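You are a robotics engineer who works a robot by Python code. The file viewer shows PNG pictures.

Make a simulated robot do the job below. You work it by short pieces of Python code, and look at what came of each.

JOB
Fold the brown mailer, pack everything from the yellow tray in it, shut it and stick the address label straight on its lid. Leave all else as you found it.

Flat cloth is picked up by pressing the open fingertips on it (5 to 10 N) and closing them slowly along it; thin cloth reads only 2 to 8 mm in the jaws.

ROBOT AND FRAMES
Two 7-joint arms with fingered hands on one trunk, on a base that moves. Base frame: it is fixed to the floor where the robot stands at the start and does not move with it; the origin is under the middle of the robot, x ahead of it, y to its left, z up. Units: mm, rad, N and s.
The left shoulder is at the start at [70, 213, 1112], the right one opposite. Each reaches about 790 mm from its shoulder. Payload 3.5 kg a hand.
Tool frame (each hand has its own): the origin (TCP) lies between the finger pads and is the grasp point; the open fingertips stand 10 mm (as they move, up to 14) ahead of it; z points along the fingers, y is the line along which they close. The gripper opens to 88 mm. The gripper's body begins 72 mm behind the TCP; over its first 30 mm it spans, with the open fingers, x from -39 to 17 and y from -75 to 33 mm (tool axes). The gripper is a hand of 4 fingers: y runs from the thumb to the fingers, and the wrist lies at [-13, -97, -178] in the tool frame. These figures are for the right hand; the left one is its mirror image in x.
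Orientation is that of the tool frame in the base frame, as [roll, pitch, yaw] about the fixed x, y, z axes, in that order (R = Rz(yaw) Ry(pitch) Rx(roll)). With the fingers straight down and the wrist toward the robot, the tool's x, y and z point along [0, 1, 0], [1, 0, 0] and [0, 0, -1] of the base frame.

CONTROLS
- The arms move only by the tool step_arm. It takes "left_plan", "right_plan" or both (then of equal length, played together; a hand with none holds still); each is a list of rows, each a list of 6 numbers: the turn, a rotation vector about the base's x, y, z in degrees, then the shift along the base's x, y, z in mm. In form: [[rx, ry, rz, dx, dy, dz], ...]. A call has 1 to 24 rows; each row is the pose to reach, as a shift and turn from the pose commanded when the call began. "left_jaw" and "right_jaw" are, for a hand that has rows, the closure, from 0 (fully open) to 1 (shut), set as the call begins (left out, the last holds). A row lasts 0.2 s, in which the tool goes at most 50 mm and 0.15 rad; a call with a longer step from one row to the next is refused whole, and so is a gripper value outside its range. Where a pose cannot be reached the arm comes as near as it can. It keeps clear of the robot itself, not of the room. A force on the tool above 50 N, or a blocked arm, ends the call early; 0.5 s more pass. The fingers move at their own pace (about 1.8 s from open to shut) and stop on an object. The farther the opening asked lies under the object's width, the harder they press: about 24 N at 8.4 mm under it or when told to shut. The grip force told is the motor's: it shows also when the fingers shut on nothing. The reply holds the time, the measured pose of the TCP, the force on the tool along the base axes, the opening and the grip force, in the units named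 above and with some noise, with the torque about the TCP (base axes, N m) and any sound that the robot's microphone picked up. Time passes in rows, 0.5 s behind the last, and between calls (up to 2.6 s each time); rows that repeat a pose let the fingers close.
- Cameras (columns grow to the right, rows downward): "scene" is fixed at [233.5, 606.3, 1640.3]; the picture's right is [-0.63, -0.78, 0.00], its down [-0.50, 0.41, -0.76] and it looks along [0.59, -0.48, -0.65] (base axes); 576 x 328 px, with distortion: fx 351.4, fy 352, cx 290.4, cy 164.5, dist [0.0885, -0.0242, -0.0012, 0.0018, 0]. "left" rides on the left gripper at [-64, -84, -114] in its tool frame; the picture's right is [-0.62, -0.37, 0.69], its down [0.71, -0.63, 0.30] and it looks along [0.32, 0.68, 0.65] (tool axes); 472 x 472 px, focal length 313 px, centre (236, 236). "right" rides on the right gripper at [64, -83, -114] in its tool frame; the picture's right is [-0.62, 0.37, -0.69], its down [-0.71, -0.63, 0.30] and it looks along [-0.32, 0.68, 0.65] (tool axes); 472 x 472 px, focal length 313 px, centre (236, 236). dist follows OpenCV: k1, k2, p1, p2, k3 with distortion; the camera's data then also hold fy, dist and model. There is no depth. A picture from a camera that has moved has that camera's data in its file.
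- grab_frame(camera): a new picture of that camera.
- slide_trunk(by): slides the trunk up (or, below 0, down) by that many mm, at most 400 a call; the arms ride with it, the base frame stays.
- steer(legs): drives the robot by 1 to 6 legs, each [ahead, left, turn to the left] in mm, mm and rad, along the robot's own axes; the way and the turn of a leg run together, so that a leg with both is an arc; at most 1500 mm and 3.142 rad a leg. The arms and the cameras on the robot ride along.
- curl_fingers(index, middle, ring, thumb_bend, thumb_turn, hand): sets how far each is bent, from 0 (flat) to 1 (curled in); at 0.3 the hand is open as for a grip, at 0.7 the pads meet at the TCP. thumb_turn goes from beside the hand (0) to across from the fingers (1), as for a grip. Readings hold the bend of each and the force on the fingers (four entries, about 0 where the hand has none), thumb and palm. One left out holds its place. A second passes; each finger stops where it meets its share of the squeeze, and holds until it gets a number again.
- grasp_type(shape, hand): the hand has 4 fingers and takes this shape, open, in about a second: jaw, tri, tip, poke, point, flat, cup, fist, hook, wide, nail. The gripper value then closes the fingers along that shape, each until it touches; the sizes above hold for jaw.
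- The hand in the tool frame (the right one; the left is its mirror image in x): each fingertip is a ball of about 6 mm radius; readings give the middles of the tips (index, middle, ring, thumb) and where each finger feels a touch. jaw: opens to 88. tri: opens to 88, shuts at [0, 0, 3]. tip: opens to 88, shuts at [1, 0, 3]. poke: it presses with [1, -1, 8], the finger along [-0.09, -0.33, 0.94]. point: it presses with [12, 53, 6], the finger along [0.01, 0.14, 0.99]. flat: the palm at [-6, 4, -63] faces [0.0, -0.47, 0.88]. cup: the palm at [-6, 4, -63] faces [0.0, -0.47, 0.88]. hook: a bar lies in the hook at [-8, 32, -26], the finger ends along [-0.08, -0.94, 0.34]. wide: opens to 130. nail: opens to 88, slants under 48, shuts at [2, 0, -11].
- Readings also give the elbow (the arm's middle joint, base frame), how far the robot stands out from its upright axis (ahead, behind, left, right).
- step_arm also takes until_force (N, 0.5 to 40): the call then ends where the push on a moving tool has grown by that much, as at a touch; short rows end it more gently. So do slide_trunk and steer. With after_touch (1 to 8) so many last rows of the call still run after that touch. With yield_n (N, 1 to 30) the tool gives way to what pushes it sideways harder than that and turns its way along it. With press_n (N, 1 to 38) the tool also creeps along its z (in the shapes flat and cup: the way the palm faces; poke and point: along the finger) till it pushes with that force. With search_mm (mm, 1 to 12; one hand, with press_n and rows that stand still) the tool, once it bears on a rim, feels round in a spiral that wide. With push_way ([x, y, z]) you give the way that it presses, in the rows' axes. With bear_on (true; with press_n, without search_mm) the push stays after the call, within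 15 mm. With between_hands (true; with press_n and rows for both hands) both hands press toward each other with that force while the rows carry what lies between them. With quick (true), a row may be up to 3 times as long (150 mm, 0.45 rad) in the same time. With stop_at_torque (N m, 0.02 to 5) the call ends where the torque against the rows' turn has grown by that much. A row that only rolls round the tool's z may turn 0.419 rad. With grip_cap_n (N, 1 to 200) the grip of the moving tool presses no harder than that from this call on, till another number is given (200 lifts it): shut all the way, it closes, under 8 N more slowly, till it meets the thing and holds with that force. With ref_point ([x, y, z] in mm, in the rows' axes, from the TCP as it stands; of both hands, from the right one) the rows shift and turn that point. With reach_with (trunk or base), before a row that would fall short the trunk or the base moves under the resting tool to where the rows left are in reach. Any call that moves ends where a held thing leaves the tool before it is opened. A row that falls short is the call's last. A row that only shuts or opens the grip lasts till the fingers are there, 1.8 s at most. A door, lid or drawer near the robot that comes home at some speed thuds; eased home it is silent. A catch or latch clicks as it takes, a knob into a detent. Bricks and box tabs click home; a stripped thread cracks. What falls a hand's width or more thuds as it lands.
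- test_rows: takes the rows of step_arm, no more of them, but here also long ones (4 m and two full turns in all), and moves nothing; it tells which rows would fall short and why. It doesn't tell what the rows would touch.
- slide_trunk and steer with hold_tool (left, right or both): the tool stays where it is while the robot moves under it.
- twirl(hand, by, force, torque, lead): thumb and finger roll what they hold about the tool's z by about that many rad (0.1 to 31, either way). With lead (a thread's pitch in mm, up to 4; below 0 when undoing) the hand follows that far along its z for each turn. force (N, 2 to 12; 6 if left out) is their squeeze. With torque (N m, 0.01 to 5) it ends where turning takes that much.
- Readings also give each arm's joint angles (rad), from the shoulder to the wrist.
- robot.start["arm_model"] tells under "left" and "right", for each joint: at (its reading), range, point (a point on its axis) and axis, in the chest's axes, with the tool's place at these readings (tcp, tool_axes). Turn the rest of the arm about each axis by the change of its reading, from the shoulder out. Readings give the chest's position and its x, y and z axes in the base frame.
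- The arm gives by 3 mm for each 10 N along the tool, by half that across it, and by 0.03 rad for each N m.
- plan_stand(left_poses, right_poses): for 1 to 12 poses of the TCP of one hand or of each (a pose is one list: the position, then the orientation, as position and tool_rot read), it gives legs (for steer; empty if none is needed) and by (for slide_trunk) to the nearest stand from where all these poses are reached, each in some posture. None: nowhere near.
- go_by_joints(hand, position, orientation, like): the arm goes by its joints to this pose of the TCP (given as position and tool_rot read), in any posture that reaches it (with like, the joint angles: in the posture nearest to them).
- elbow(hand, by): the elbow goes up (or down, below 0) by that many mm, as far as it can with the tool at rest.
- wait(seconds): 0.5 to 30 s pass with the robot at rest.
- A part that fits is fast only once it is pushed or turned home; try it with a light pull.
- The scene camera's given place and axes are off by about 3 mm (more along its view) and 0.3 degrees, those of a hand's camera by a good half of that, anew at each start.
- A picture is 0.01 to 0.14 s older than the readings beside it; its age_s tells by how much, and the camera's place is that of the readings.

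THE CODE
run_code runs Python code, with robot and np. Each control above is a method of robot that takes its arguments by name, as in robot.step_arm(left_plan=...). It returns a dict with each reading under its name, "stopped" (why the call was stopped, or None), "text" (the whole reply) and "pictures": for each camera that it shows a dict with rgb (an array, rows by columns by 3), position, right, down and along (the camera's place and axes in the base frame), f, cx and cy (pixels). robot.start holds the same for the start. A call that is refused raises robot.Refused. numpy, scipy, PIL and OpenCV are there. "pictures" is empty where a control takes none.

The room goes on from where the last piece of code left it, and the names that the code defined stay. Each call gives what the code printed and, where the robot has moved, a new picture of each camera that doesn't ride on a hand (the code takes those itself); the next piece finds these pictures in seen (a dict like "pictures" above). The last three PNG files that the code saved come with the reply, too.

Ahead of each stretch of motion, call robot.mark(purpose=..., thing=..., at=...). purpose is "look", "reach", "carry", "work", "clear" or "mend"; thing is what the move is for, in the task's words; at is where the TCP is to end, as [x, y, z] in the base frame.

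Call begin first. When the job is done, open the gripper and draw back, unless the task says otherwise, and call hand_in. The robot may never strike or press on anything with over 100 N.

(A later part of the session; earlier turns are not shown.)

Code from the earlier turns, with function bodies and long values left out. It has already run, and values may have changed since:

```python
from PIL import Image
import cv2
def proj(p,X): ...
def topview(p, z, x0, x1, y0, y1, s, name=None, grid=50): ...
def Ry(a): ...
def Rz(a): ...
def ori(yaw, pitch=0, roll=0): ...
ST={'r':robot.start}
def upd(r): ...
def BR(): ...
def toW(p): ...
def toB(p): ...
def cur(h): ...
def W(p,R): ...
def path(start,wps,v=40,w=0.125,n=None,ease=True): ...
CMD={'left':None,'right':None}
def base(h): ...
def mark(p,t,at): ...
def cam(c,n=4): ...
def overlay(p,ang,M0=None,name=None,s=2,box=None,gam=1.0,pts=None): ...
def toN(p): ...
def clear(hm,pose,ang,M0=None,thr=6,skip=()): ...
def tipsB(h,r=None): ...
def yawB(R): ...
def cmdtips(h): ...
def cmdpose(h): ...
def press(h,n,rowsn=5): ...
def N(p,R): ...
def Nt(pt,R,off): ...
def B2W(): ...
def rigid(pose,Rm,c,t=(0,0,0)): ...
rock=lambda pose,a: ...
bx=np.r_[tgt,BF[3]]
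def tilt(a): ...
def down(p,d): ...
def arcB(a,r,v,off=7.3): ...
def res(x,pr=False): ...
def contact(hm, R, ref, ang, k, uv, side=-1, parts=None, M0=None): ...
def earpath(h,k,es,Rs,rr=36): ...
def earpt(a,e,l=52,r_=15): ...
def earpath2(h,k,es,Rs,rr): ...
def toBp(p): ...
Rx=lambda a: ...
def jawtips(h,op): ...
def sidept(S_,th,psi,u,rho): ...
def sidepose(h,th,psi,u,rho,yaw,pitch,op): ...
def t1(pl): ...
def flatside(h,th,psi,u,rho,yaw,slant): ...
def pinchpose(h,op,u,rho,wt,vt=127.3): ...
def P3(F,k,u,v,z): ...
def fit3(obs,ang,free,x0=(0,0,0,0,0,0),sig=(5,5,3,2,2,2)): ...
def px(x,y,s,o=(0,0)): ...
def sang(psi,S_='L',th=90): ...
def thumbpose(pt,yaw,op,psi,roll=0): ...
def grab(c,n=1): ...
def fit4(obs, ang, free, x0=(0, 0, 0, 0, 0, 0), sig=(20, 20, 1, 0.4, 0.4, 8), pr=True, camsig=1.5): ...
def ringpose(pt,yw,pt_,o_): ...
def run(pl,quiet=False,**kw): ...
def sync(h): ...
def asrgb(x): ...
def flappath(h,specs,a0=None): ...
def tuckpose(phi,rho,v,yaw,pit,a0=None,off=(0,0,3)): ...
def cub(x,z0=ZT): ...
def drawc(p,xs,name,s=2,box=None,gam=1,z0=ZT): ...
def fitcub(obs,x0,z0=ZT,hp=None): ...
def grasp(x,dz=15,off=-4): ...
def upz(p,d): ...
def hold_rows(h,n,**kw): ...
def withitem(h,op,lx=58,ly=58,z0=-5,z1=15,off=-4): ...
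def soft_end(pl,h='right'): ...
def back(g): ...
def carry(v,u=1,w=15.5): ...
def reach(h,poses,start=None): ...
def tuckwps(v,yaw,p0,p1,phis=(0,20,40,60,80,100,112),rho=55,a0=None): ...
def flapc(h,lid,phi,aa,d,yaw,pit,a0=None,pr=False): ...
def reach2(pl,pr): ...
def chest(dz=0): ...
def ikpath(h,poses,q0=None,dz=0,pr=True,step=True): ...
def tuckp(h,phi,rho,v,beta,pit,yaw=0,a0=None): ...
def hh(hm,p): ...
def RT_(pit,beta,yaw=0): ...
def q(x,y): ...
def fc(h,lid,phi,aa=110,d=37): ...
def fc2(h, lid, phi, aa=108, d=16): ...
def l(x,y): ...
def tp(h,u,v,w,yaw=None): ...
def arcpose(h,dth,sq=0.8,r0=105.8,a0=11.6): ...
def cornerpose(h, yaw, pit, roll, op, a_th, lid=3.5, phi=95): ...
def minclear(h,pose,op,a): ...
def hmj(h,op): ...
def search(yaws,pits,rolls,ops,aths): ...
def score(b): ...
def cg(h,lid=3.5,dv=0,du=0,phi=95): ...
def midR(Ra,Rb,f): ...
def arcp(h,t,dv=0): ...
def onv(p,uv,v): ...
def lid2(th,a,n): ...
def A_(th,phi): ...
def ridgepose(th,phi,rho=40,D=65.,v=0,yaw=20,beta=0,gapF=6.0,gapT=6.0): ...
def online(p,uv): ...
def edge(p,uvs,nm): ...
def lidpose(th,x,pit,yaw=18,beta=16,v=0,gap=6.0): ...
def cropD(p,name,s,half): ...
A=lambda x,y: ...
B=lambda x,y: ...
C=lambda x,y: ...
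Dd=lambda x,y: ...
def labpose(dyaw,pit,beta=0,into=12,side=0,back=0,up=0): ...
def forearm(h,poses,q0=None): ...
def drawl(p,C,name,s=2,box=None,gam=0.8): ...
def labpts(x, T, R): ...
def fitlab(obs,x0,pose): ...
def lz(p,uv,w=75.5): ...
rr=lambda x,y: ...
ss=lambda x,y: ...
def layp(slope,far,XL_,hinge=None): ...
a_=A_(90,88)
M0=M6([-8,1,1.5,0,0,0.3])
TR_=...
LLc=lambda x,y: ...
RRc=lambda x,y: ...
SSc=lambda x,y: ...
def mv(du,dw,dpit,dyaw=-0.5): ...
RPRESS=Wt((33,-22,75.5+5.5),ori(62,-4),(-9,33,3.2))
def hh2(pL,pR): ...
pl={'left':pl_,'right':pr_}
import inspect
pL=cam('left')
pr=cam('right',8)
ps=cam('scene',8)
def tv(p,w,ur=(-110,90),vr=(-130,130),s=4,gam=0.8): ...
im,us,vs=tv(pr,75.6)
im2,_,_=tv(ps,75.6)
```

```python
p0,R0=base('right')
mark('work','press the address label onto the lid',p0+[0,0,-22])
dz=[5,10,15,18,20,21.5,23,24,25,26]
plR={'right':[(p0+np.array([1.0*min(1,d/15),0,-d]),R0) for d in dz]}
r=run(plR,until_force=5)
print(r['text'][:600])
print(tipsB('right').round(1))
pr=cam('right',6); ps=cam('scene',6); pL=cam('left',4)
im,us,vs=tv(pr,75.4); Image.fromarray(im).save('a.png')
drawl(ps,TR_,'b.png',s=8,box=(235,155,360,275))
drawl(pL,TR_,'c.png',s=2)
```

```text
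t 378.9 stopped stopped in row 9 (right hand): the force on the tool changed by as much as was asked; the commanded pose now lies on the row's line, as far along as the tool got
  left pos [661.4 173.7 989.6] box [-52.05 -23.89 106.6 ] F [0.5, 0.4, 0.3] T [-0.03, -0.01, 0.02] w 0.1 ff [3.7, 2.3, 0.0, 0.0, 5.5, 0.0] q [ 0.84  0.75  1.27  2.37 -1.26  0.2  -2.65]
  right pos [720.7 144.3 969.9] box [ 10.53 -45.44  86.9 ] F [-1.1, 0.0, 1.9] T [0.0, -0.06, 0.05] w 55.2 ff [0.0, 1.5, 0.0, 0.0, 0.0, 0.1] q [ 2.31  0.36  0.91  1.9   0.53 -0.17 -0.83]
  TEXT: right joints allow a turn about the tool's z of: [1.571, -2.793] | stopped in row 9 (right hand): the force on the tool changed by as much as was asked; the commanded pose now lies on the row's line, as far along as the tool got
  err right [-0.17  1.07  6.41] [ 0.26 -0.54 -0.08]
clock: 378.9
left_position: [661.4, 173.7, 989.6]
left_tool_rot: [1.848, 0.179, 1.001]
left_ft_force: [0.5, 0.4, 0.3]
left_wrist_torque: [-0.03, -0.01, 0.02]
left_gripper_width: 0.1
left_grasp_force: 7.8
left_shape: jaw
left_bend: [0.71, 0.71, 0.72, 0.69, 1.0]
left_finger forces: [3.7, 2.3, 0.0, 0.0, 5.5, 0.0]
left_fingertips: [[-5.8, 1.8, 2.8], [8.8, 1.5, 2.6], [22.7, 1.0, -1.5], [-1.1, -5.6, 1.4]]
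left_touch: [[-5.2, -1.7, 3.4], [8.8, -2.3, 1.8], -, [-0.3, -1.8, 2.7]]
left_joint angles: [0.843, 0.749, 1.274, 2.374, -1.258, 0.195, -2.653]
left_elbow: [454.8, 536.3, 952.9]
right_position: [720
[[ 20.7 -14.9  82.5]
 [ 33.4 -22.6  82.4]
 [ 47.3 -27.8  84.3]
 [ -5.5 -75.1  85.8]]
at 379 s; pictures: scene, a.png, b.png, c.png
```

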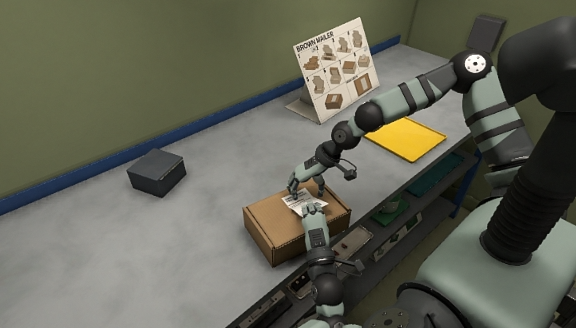

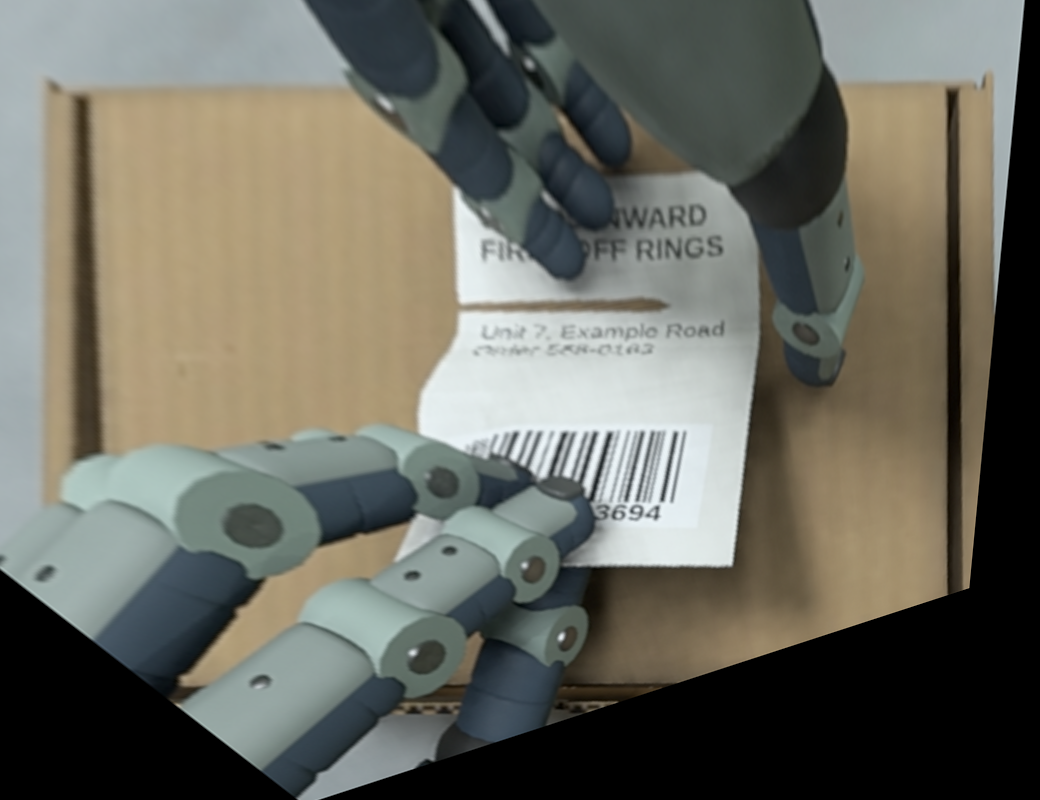

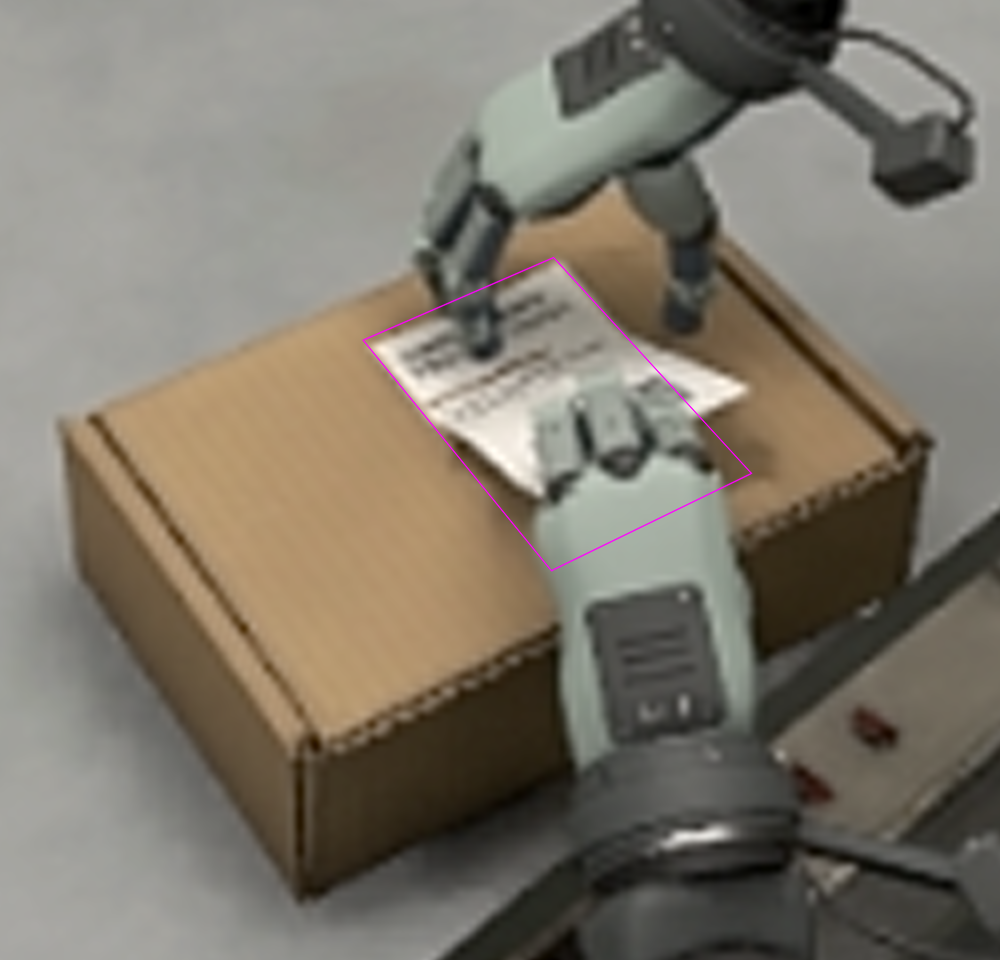

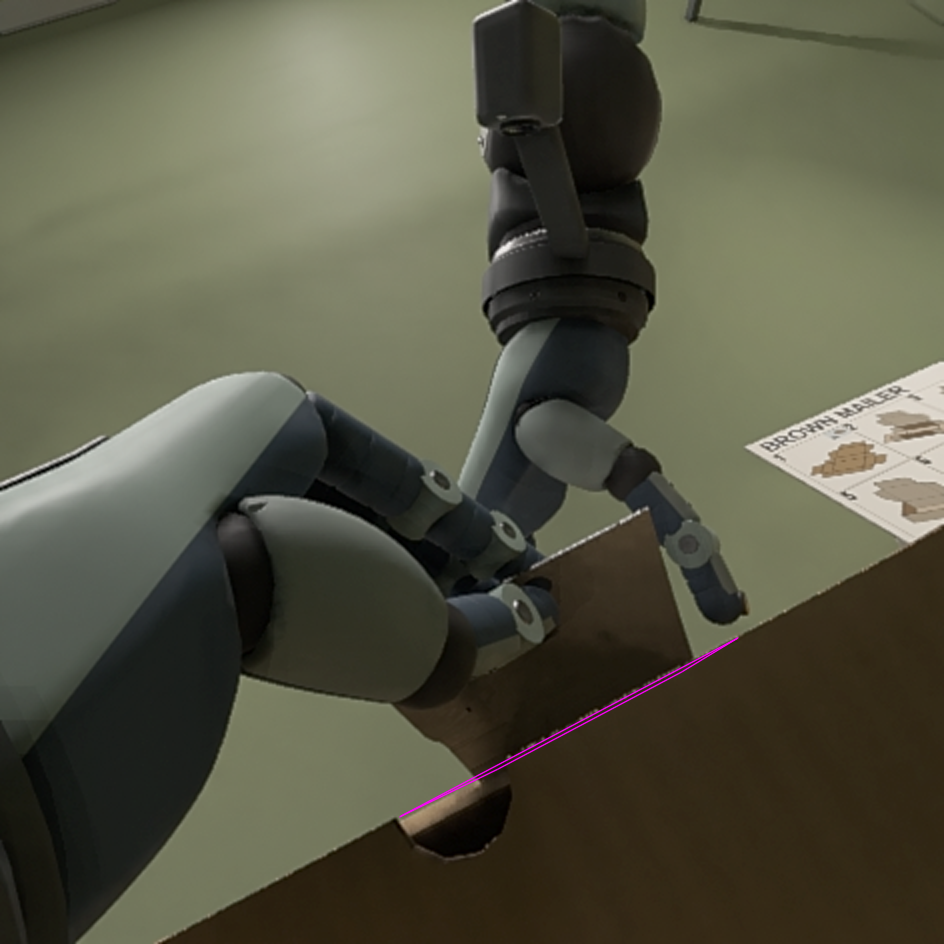

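```python
CMD['right']=None
print([ (j['range']) for j in robot.start['arm_model']['left']['joints']] if 'joints' in robot.start['arm_model']['left'] else robot.start['arm_model']['left'].keys())
```

```text
dict_keys(['at', 'range', 'point', 'axis', 'slides', 'tcp', 'tool_axes'])
at 379 s; pictures: none, as the robot has not moved
```

```python
R0=np.array([[0,1,0],[1,0,0],[0,0,-1.]])
print((BR()@ori(62,-4)).round(2), RPRESS[1].round(2))
print(robot.start['arm_model']['left']['range'])
pLw,RLw=base('left'); pLb=toB(pLw); RLb=BR().T@RLw
print(pLb,RLb.round(2))
for op in (0,10,14,18):
    hm=hmj('left',op)
    for d in ([0,0,0],[-3,1,2],[-10,4,4],[-20,9,6],[-35,18,12],[-45,40,30]):
        print(op,d,clear(hm,W(pLb+d,RLb),a_,M0,thr=12))
```

```text
[[-0.82  0.58 -0.04]
 [ 0.58  0.81 -0.06]
 [ 0.   -0.07 -1.  ]] [[-0.82  0.58 -0.04]
 [ 0.58  0.81 -0.06]
 [ 0.   -0.07 -1.  ]]
[[-1.15192, 2.96706], [-0.40143, 2.56563], [-2.56563, 2.56563], [0.03491, 2.51327], [-1.46608, 1.46608], [-2.00713, 2.00713], [-3.00197, 3.00197]]
[-52.27 -23.85 106.64] [[ 0.42  0.32  0.85]
 [ 0.89  0.04 -0.45]
 [-0.18  0.95 -0.27]]
0 [0, 0, 0] ['front:thumb1 7@(-169,-16)', 'lid:thumb 10@(307,-18)', 'tuck:thumb1 10@(284,-16)']
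0 [-3, 1, 2] ['front:thumb1 9@(-172,-15)']
0 [-10, 4, 4] []
0 [-20, 9, 6] []
0 [-35, 18, 12] []
0 [-45, 40, 30] []
10 [0, 0, 0] ['front:thumb1 5@(-168,-16)', 'lid:thumb 7@(302,-19)', 'tuck:thumb 8@(284,-19)']
10 [-3, 1, 2] ['front:thumb1 8@(-170,-15)', 'lid:thumb 10@(305,-18)', 'tuck:thumb 11@(282,-18)']
10 [-10, 4, 4] ['front:thumb1 12@(-172,-12)']
10 [-20, 9, 6] []
10 [-35, 18, 12] []
10 [-45, 40, 30] []
14 [0, 0, 0] ['front:thumb1 5@(-167,-16)', 'lid:thumb 6@(303,-19)', 'tuck:thumb 7@(285,-19)']
14 [-3, 1, 2] ['front:thumb1 7@(-169,-15)', 'lid:thumb 9@(306,-18)', 'tuck:thumb 10@(283,-18)']
14 [-10, 4, 4] ['front:thumb 11@(-172,-14)', 'lid:thumb 12@(302,-18)']
14 [-20, 9, 6] []
14 [-35, 18, 12] []
14 [-45, 40, 30] []
18 [0, 0, 0] ['front:thumb1 4@(-166,-16)', 'lid:thumb 5@(303,-19)', 'tuck:thumb 6@(286,-19)']
18 [-3, 1, 2] ['front:thumb1 7@(-169,-15)', 'lid:thumb 8@(301,-20)', 'tuck:thumb 9@(284,-18)']
18 [-10, 4, 4] ['front:thumb 11@(-171,-15)', 'lid:thumb 10@(302,-18)', 'tuck:thumb 12@(281,-18)']
18 [-20, 9, 6] []
18 [-35, 18, 12] []
18 [-45, 40, 30] []
at 379 s; pictures: none, as the robot has not moved
```

```python
def lrel(d,rz=0,ry=0): return W(pLb+np.array(d,float),Rz(rz)@Ry(ry)@RLb)
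wps=[lrel([-10,4,4]),lrel([-22,11,7]),lrel([-36,24,14]),lrel([-46,55,35]),lrel([-40,120,75],5),lrel([-25,190,100],10)]
ikpath('left',[base('left')]+wps)
first=[lrel([0,0,0.5]),lrel([-1.5,0.5,1.5]),lrel([-6,2.5,3]),lrel([-14,6.5,5]),lrel([-25,13,8])]
rest=path(first[-1],wps[2:],v=38,ease=True)
plL={'left':first+rest}
print([toB(p).round(0).tolist() for p,_ in plL['left']]); print(t1(plL))
print([hh2(p,cur('right')) for p in plL['left'][:6]])
```

```text
[-52. -24. 107.] [ 0.72  0.76  1.43  2.37 -1.15  0.19 -2.65] err 0.0 margin 0.15 elbow [435. 537. 938.]
[-62. -20. 111.] [ 0.65  0.79  1.5   2.41 -1.1   0.17 -2.69] err 0.0 margin 0.10 elbow [419. 543. 933.]
[-74. -13. 114.] [ 0.59  0.84  1.54  2.46 -1.07  0.15 -2.71] err 0.0 margin 0.05 elbow [403. 551. 932.]
[-88.   0. 121.] [ 0.51  0.91  1.61  2.51 -1.03  0.11 -2.7 ] err 4.5 margin 0.00 elbow [382. 565. 937.]
[-98.  31. 142.] [ 0.51  1.06  1.68  2.51 -0.98  0.05 -2.54] err 28.8 margin 0.00 elbow [365. 593. 968.]
[-92.  96. 182.] [ 0.87  1.32  1.45  2.51 -1.05  0.09 -2.26] err 43.9 margin 0.00 elbow [ 353.  628. 1047.]
[-77. 166. 207.] [ 1.29  1.55  1.2   2.51 -0.96  0.17 -2.03] err 18.0 margin 0.00 elbow [ 304.  640. 1096.]
[[-52.0, -24.0, 107.0], [-54.0, -23.0, 108.0], [-58.0, -21.0, 110.0], [-66.0, -17.0, 112.0], [-77.0, -11.0, 115.0], [-89.0, 2.0, 122.0], [-98.0, 30.0, 141.0], [-98.0, 58.0, 160.0], [-93.0, 88.0, 178.0], [-88.0, 119.0, 192.0], [-81.0, 152.0, 203.0], [-77.0, 166.0, 207.0]]
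(12, 'left hand would fall short: row 6, 7, 8, 9, 10, 11, 12 (row 6: joint 4 at its end (1 is at the shoulder); short by 7.0 mm and 0.0 rad; the last pose is in reach with the trunk moved by 50.0 mm; with reach_with the robot looks for a place from which the rows are in reach)')
['42 index-thumb1', '42 index-thumb1', '46 index-thumb1', '53 index-thumb1', '64 index-thumb1', '78 index-thumb1']
at 379 s; pictures: scene
```

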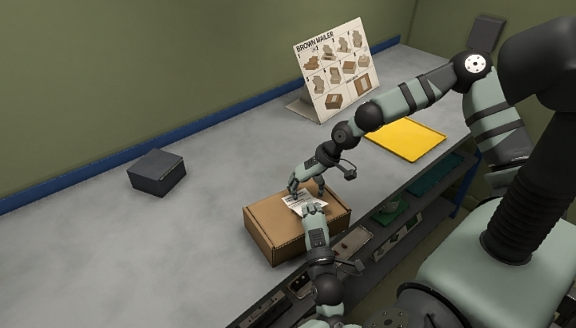

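```python
first=[lrel([0,0,0.5]),lrel([-1.5,0.5,1.5]),lrel([-6,2,3],-1),lrel([-14,5,5],-3),lrel([-25,11,8],-6)]
wps=[lrel([-33,28,15],-11),lrel([-34,60,32],-17),lrel([-22,130,62],-20),lrel([-5,215,85],-18)]
ikpath('left',[base('left')]+first+wps)
rest=path(first[-1],wps,v=38,ease=True)
plL={'left':first+rest}
print([toB(p).round(0).tolist() for p,_ in plL['left']]); print(t1(plL))
print([hh2(p,cur('right')) for p in plL['left'][:8]])
hm=hmj('left',16)
print([clear(hm,p,a_,M0,thr=10) for p in plL['left']])
for p,R in plL['left']: print(toB(p+R@np.array([-64,-84,-114])).round(0), toB(p+R@np.array([13,-97,-178])).round(0))
```

```text
[-52. -24. 107.] [ 0.72  0.76  1.43  2.37 -1.15  0.19 -2.65] err 0.0 margin 0.15 elbow [435. 537. 938.]
[-52. -24. 107.] [ 0.67  0.77  1.5   2.37 -1.1   0.19 -2.66] err 0.0 margin 0.15 elbow [427. 538. 932.]
[-54. -23. 108.] [ 0.64  0.77  1.53  2.38 -1.08  0.18 -2.66] err 0.0 margin 0.14 elbow [421. 538. 929.]
[-58. -22. 110.] [ 0.63  0.8   1.54  2.39 -1.05  0.17 -2.65] err 0.0 margin 0.12 elbow [417. 544. 932.]
[-66. -19. 112.] [ 0.64  0.85  1.53  2.42 -1.02  0.15 -2.61] err 0.0 margin 0.10 elbow [411. 555. 941.]
[-77. -13. 115.] [ 0.66  0.93  1.51  2.45 -0.98  0.11 -2.54] err 0.0 margin 0.07 elbow [403. 571. 957.]
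[-85.   4. 122.] [ 0.74  1.08  1.49  2.46 -0.9   0.03 -2.36] err 0.0 margin 0.06 elbow [390. 597. 992.]
[-86.  36. 139.] [ 0.88  1.26  1.48  2.42 -0.78 -0.1  -2.08] err 0.0 margin 0.09 elbow [ 367.  622. 1038.]
[-74. 106. 169.] [ 1.06  1.46  1.49  2.29 -0.7  -0.29 -1.73] err 0.0 margin 0.22 elbow [ 330.  637. 1083.]
[-57. 191. 192.] [ 1.19  1.56  1.49  2.08 -0.71 -0.45 -1.46] err 0.0 margin 0.43 elbow [ 307.  641. 1100.]
[[-52.0, -24.0, 107.0], [-54.0, -23.0, 108.0], [-58.0, -22.0, 110.0], [-66.0, -19.0, 112.0], [-77.0, -13.0, 115.0], [-84.0, -2.0, 119.0], [-86.0, 25.0, 133.0], [-85.0, 54.0, 147.0], [-79.0, 84.0, 160.0], [-73.0, 114.0, 171.0], [-67.0, 146.0, 181.0], [-60.0, 177.0, 189.0], [-57.0, 191.0, 192.0]]
(13, 'every row is in reach')
['42 index-thumb1', '42 index-thumb1', '46 index-thumb1', '53 index-thumb1', '63 index-thumb1', '73 index-thumb1', '89 middle-index1', '102 middle-index1']
[['front:thumb1 5@(-167,-16)', 'lid:thumb 6@(303,-19)', 'tuck:thumb 7@(285,-19)'], ['front:thumb1 6@(-168,-16)', 'lid:thumb 8@(304,-19)', 'tuck:thumb 8@(284,-19)'], ['front:thumb1 9@(-170,-14)', 'lid:thumb 10@(303,-18)'], [], [], [], [], [], [], [], [], [], []]
[-203.  -33.   70.] [-229.   64.   61.]
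[-204.  -32.   71.] [-231.   65.   62.]
[-209.  -28.   72.] [-234.   69.   63.]
[-217.  -20.   74.] [-238.   78.   65.]
[-228.   -6.   77.] [-244.   93.   68.]
[-234.   14.   81.] [-244.  114.   72.]
[-234.   56.   95.] [-233.  157.   86.]
[-231.   93.  110.] [-225.  193.  101.]
[-224.  126.  123.] [-216.  226.  114.]
[-217.  158.  134.] [-209.  258.  125.]
[-211.  188.  143.] [-204.  288.  134.]
[-206.  217.  151.] [-200.  317.  142.]
[-203.  229.  154.] [-198.  330.  145.]
at 379 s; pictures: scene
```

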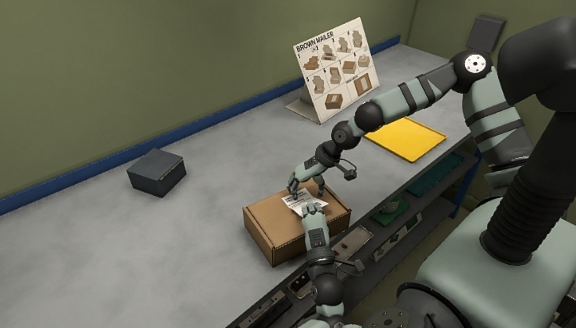

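```python
mark('work','press the address label onto the lid',cur('right')[0])
r=press('right',6,rowsn=5)
mark('clear','let go of the address label',plL['left'][5][0])
r=run({'left':plL['left'][:6]},left_jaw=0.82)
print(tipsB('left').round(1),tipsB('right').round(1))
pr=cam('right',6); ps=cam('scene',6); pL=cam('left',4)
drawl(pr,TR_,'a.png',s=2)
drawl(ps,TR_,'b.png',s=8,box=(235,155,360,275))
drawl(pL,TR_,'c.png',s=2)
```

```text
t 380.0 stopped None
  right pos [720.5 144.8 969.5] box [ 10.26 -44.97  86.5 ] F [0.1, 1.2, 6.0] T [0.14, -0.18, 0.04] w 55.3 ff [0.0, 6.7, 0.1, 0.1, 0.1, 0.0] q [ 2.31  0.36  0.91  1.9   0.52 -0.16 -0.83]
  TEXT: right joints allow a turn about the tool's z of: [1.571, -2.793]
[0.46, 0.46, 0.46, 0.44, 0.99] [[20.5, -14.4, 82.4], [33.5, -20.4, 81.7], [47.0, -27.2, 84.3], [-5.7, -74.6, 85.2]]
t 383.4 stopped None
  left pos [ 634.1  195.7 1002.6] box [-81.95  -5.57 119.6 ] F [-0.6, -0.6, 0.9] T [0.01, 0.01, -0.06] w 15.9 ff [0.0, 0.0, 0.0, 0.1, 0.7, 0.1] q [ 0.96  0.99  1.19  2.46 -1.09  0.07 -2.43]
  right pos [720.2 144.7 969.4] box [  9.98 -45.11  86.4 ] F [-1.3, -0.7, 5.4] T [0.11, -0.14, -0.04] w 55.2 ff [0.1, 5.5, 0.1, 0.1, 0.1, 0.0] q [ 2.31  0.36  0.91  1.9   0.52 -0.16 -0.83]
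  TEXT: left joints allow a turn about the tool's z of: [1.396, -0.175]
  err left [ 1.71 -3.5   0.69] [ 0.11 -0.09 -0.11]
[[-78.3 -11.8 133.1]
 [-69.1   0.8 129.3]
 [-65.2  13.4 128.8]
 [-85.4  -7.3 102. ]] [[ 20.2 -14.5  82.3]
 [ 33.6 -20.9  81.8]
 [ 46.8 -27.4  84.1]
 [ -6.1 -74.8  85.1]]
at 384 s; pictures: scene, a.png, b.png, c.png
```

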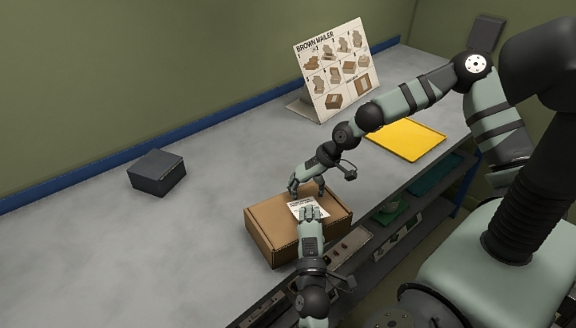

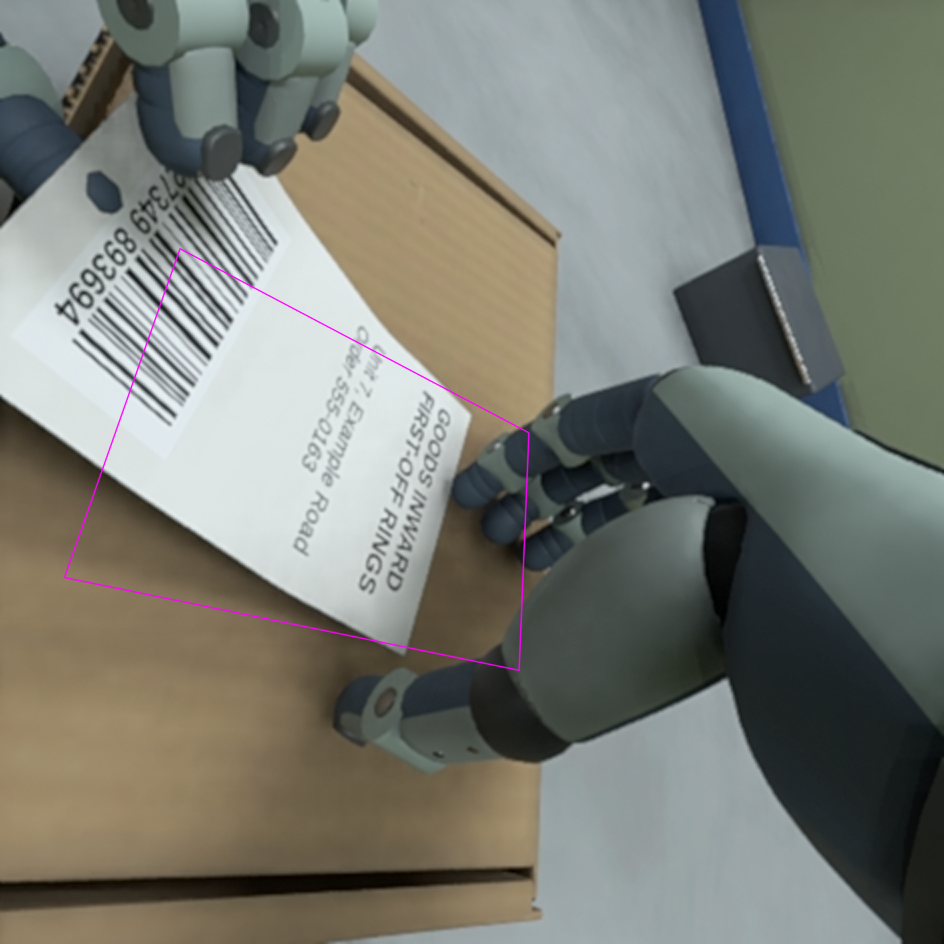

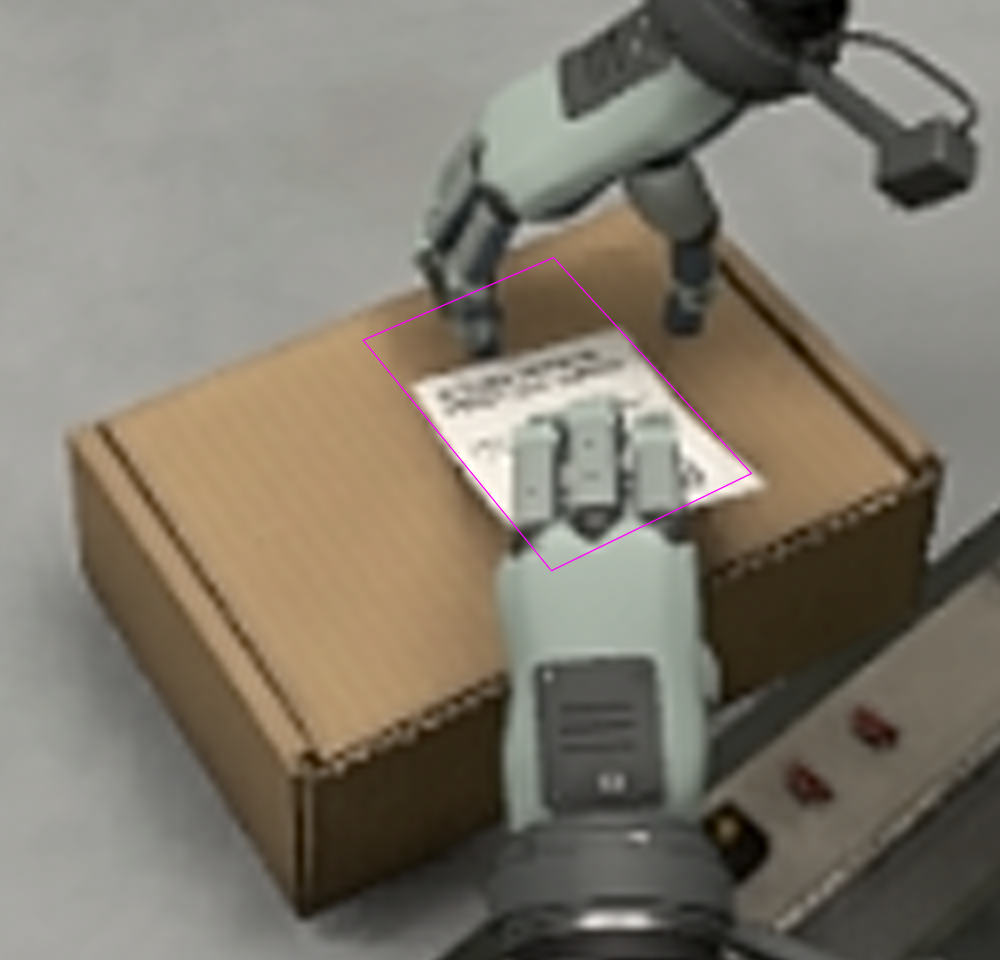

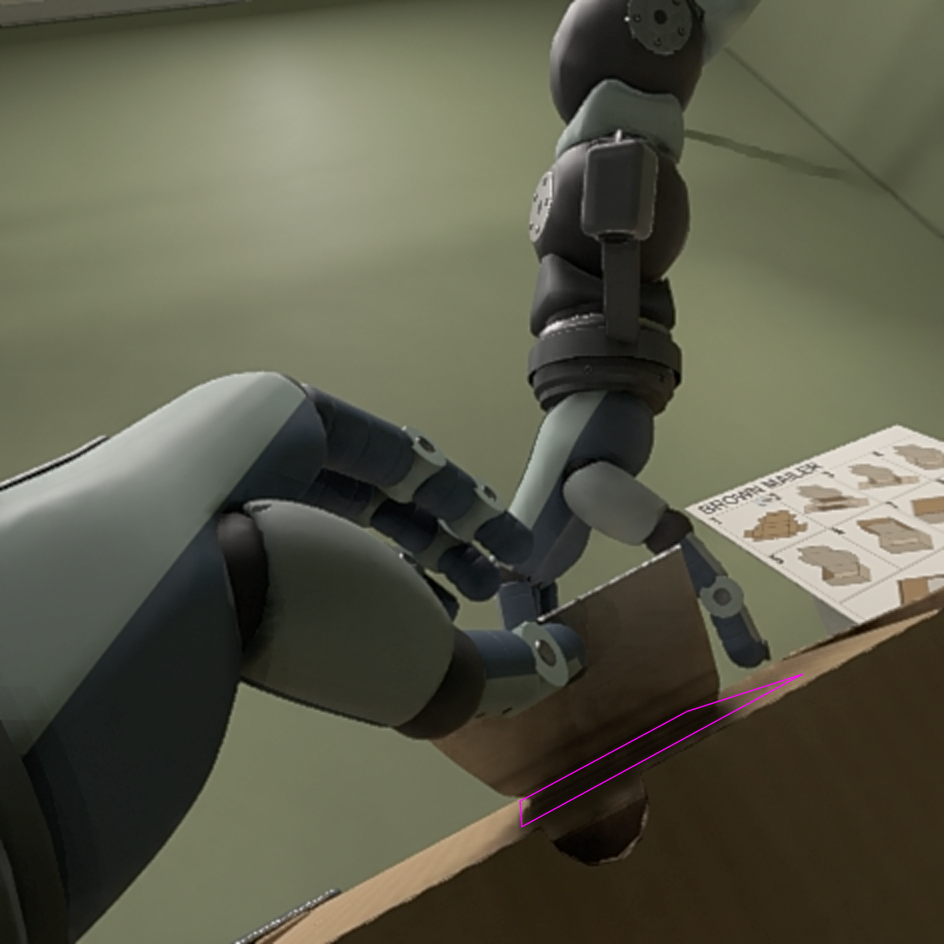

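```python
print(ST['r']['text'])
pr=cam('right',8); ps=cam('scene',8); pL=cam('left',8)
im,us,vs=tv(pr,75.4,ur=(-120,90)); Image.fromarray(im).save('a.png')
im,us,vs=tv(ps,75.4,ur=(-120,90)); Image.fromarray(im).save('b.png')
overlay(pL,None,None,'c.png',5,(200,230,400,430),0.6)
```

```text
clock: 383.4
left_position: [634.1, 195.7, 1002.6]
left_tool_rot: [1.847, 0.176, 0.839]
left_ft_force: [-0.6, -0.6, 0.9]
left_wrist_torque: [0.01, 0.01, -0.06]
left_gripper_width: 15.9
left_grasp_force: 0.1
left_shape: jaw
left_bend: [0.63, 0.63, 0.63, 0.62, 1.0]
left_finger forces: [0.0, 0.0, 0.0, 0.1, 0.7, 0.1]
left_fingertips: [[-5.4, 14.0, 2.8], [10.7, 13.2, 3.5], [23.1, 13.8, -0.7], [-0.2, -17.7, 3.1]]
left_touch: [-, -, -, [-0.2, -12.4, 4.4]]
left_joint angles: [0.958, 0.991, 1.189, 2.461, -1.087, 0.065, -2.426]
left_elbow: [427.2, 586.5, 1000.8]
right_position: [720.2, 144.7, 969.4]
right_tool_rot: [-3.088, 0.007, 2.523]
right_ft_force: [-1.3, -0.7, 5.4]
right_still pressing with: 6
right_wrist_torque: [0.11, -0.14, -0.04]
right_gripper_width: 55.2
right_grasp_force: 0.0
right_shape: jaw
right_bend: [0.46, 0.46, 0.46, 0.44, 0.99]
right_finger forces: [0.1, 5.5, 0.1, 0.1, 0.1, 0.0]
right_fingertips: [[5.4, 32.0, 2.4], [-9.4, 32.7, 2.9], [-24.1, 33.0, 0.7], [0.2, -33.6, 3.1]]
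right_touch: [-, [-11.3, 31.6, 10.4], -, -]
right_joint angles: [2.311, 0.363, 0.909, 1.901, 0.52, -0.161, -0.831]
right_elbow: [550.2, -147.0, 1290.4]
left joints allow a turn about the tool's z of: [1.396, -0.175]
trunk travel left (down, up): [-678.0, 162.0]
robot x, y, heading: [241.9, 130.5, 0.064]
stands out: [541.0, 265.0, 514.0, 365.0]
chest position: [241.5, 126.9, 1114.2]
chest axes: [[0.998, 0.0631, -0.0016], [-0.0631, 0.998, -0.0004], [0.0016, 0.0005, 1.0]]
at 384 s; pictures: a.png, b.png, c.png
```

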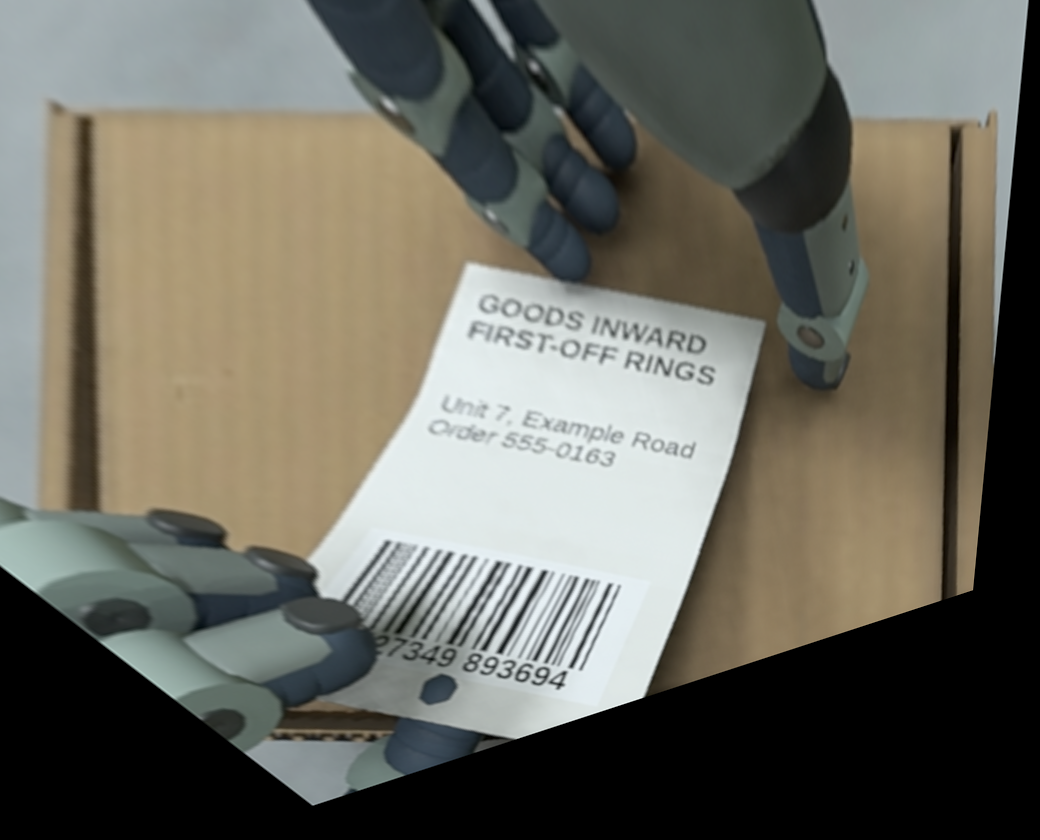

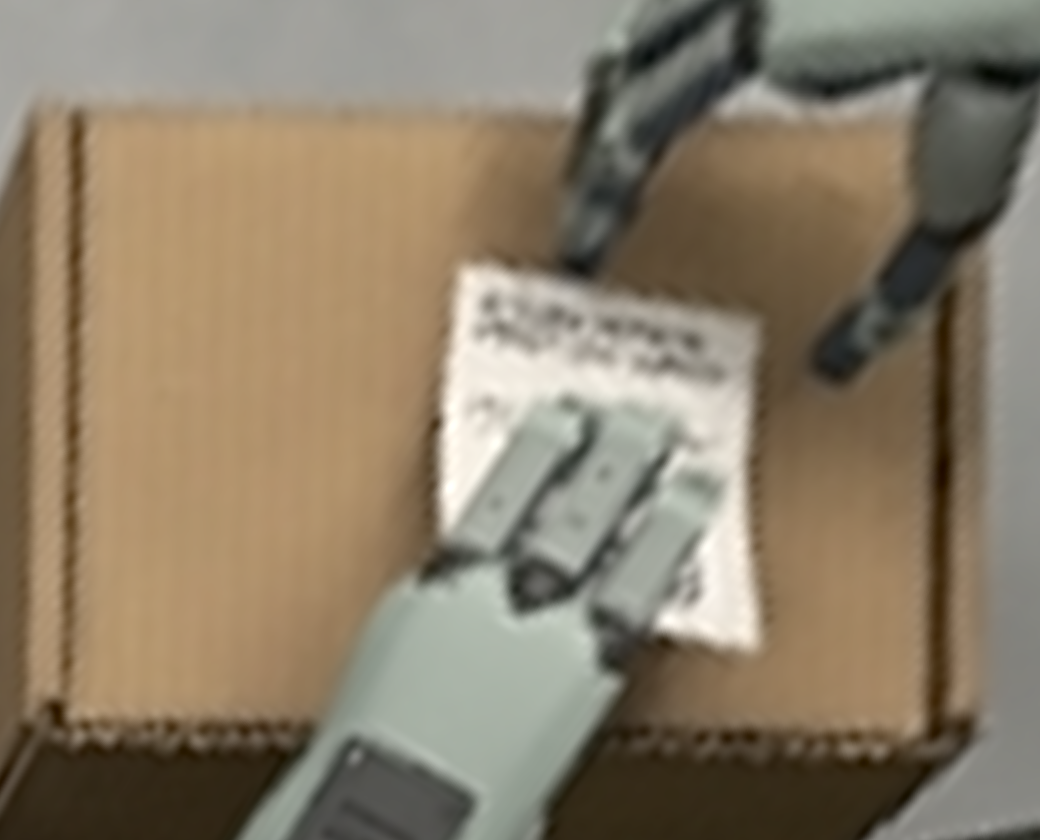

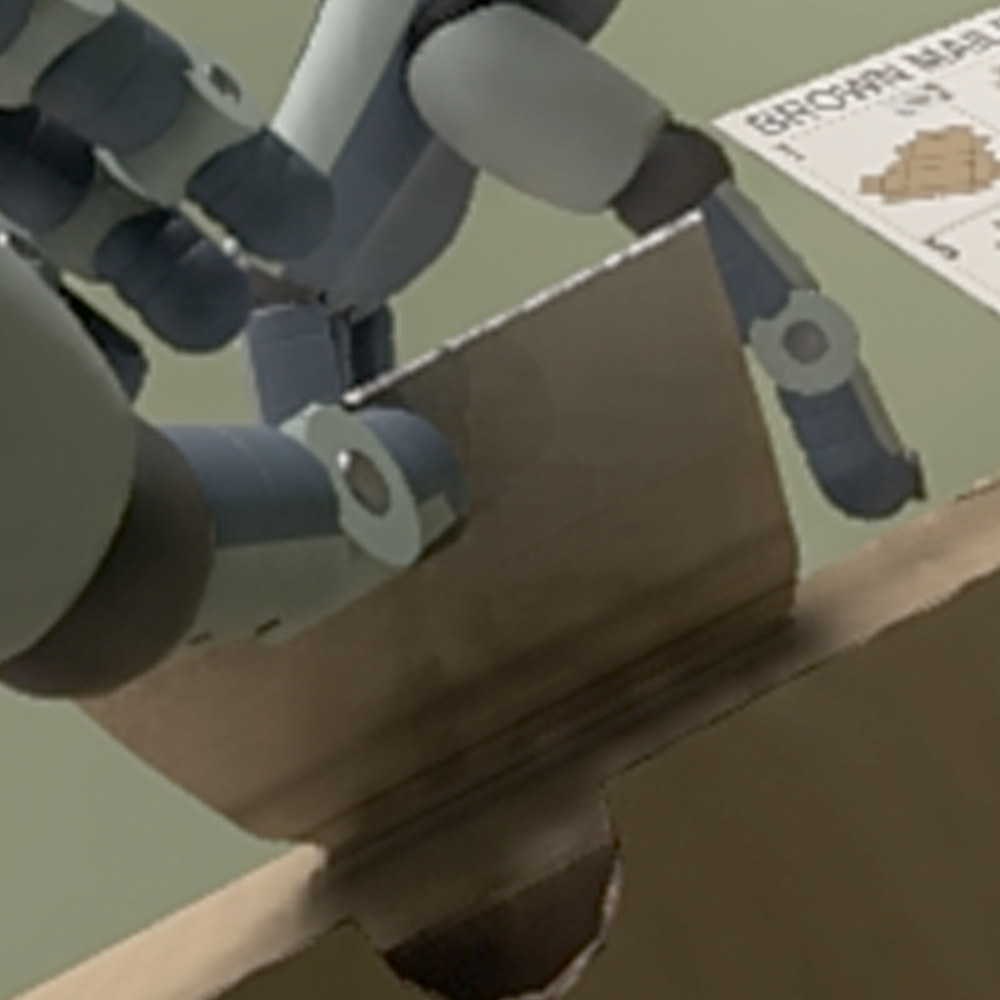

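```python
print(bx)
r=upd(robot.wait(seconds=1.0)); print(r['text'])
pr=cam('right',8); ps=cam('scene',8); pL=cam('left',8)
overlay(pr,None,None,'a.png',2,None,0.8)
overlay(ps,None,None,'b.png',12,(275,185,345,235),0.8)
```

```text
[716.08 190.72 883.    -0.13]
clock: 384.6
left_position: [634.2, 195.9, 1002.5]
left_tool_rot: [1.847, 0.176, 0.839]
left_ft_force: [0.0, 0.3, -0.2]
left_mean force: [-0.09, 0.28, -0.13]
left_wrist_torque: [-0.04, -0.02, 0.0]
left_gripper_width: 18.3
left_grasp_force: 0.0
left_shape: jaw
left_bend: [0.63, 0.63, 0.63, 0.6, 1.0]
left_finger forces: [0.1, 0.0, 0.1, 0.1, 0.7, 0.0]
left_fingertips: [[-5.4, 14.0, 2.8], [10.7, 13.2, 3.5], [23.1, 13.8, -0.7], [-0.6, -16.8, 1.6]]
left_touch: [-, -, -, [0.2, -10.7, 1.8]]
left_joint angles: [0.958, 0.993, 1.189, 2.463, -1.087, 0.065, -2.426]
left_elbow: [427.2, 586.5, 1000.8]
right_position: [721.5, 144.1, 968.2]
right_tool_rot: [-3.085, 0.008, 2.523]
right_ft_force: [-1.3, -0.9, 6.0]
right_mean force: [-1.27, -0.74, 5.99]
right_still pressing with: 6
right_wrist_torque: [0.15, -0.16, -0.03]
right_gripper_width: 55.9
right_grasp_force: 0.0
right_shape: jaw
right_bend: [0.46, 0.45, 0.46, 0.44, 0.99]
right_finger forces: [0.0, 5.8, 0.0, 0.0, 0.0, 0.0]
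right_fingertips: [[5.4, 32.0, 2.4], [-8.8, 33.0, 3.0], [-24.1, 33.0, 0.7], [0.2, -33.6, 3.1]]
right_touch: [-, [-10.5, 33.2, 10.1], -, -]
right_joint angles: [2.313, 0.365, 0.908, 1.902, 0.52, -0.161, -0.831]
right_elbow: [547.9, -149.5, 1291.7]
trunk travel left (down, up): [-678.0, 162.0]
robot x, y, heading: [241.9, 130.5, 0.064]
stands out: [540.0, 265.0, 514.0, 366.0]
chest position: [241.7, 127.0, 1114.2]
chest axes: [[0.998, 0.0631, -0.0018], [-0.0631, 0.998, -0.0005], [0.0017, 0.0006, 1.0]]
at 385 s; pictures: scene, a.png, b.png
```

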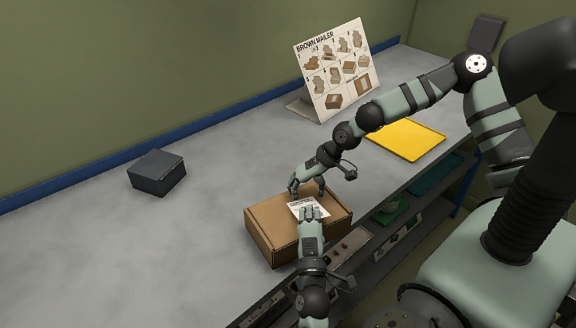

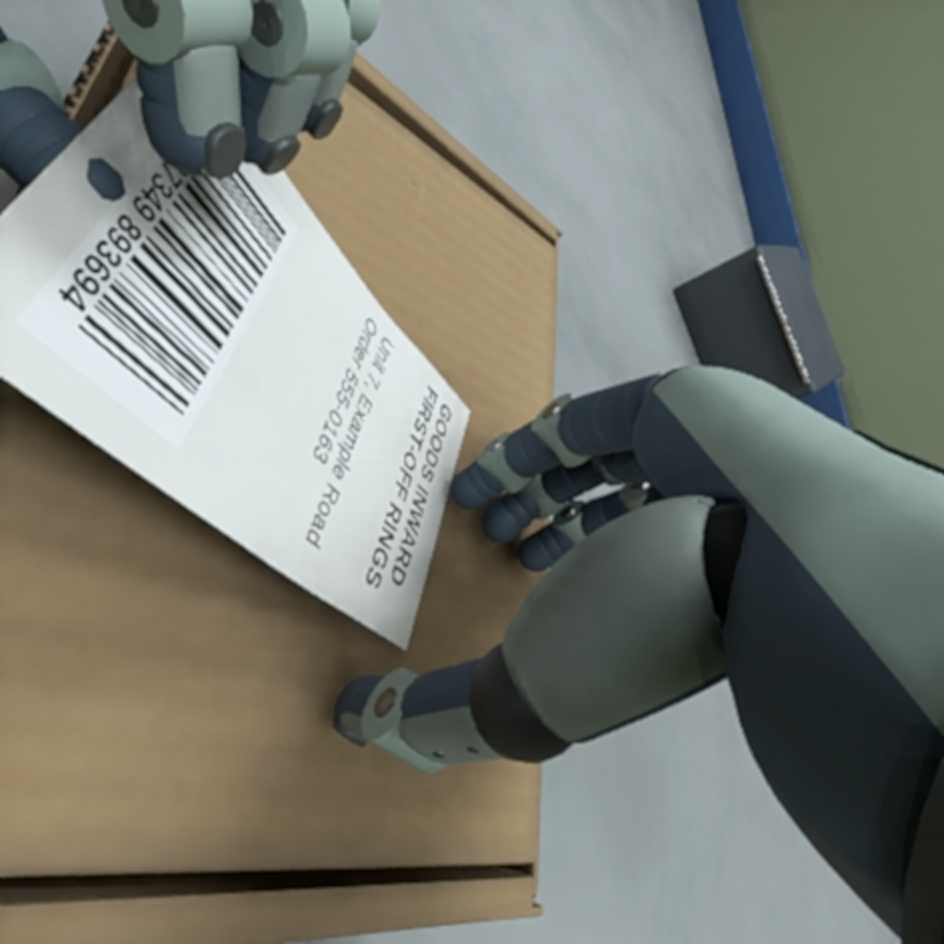

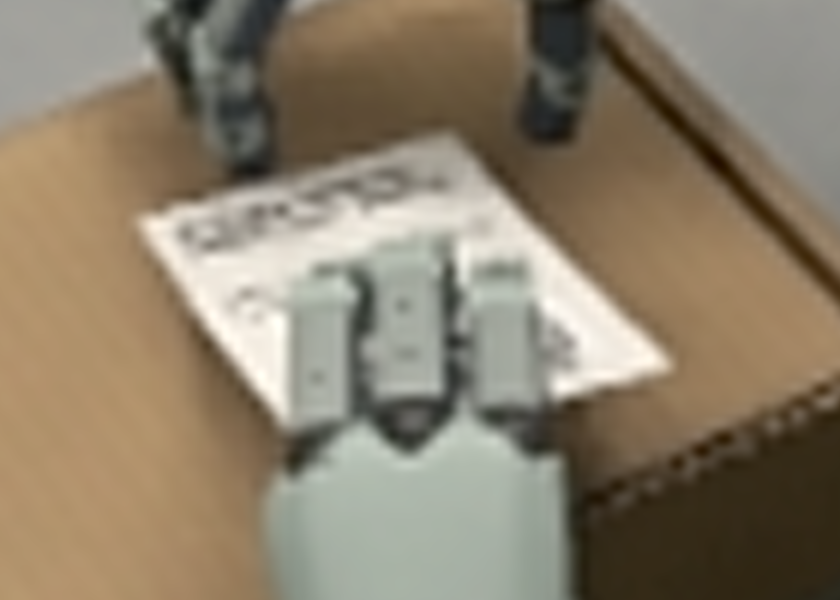

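```python
pr=cam('right',8); ps=cam('scene',8); pL=cam('left',8)
overlay(pr,None,None,'a.png',4,(0,20,260,340),0.9)
overlay(ps,None,None,'b.png',12,(275,185,345,235),0.8)
overlay(pL,None,None,'c.png',5,(200,230,400,430),0.6)
```

```text
at 385 s; pictures: a.png, b.png, c.png
```

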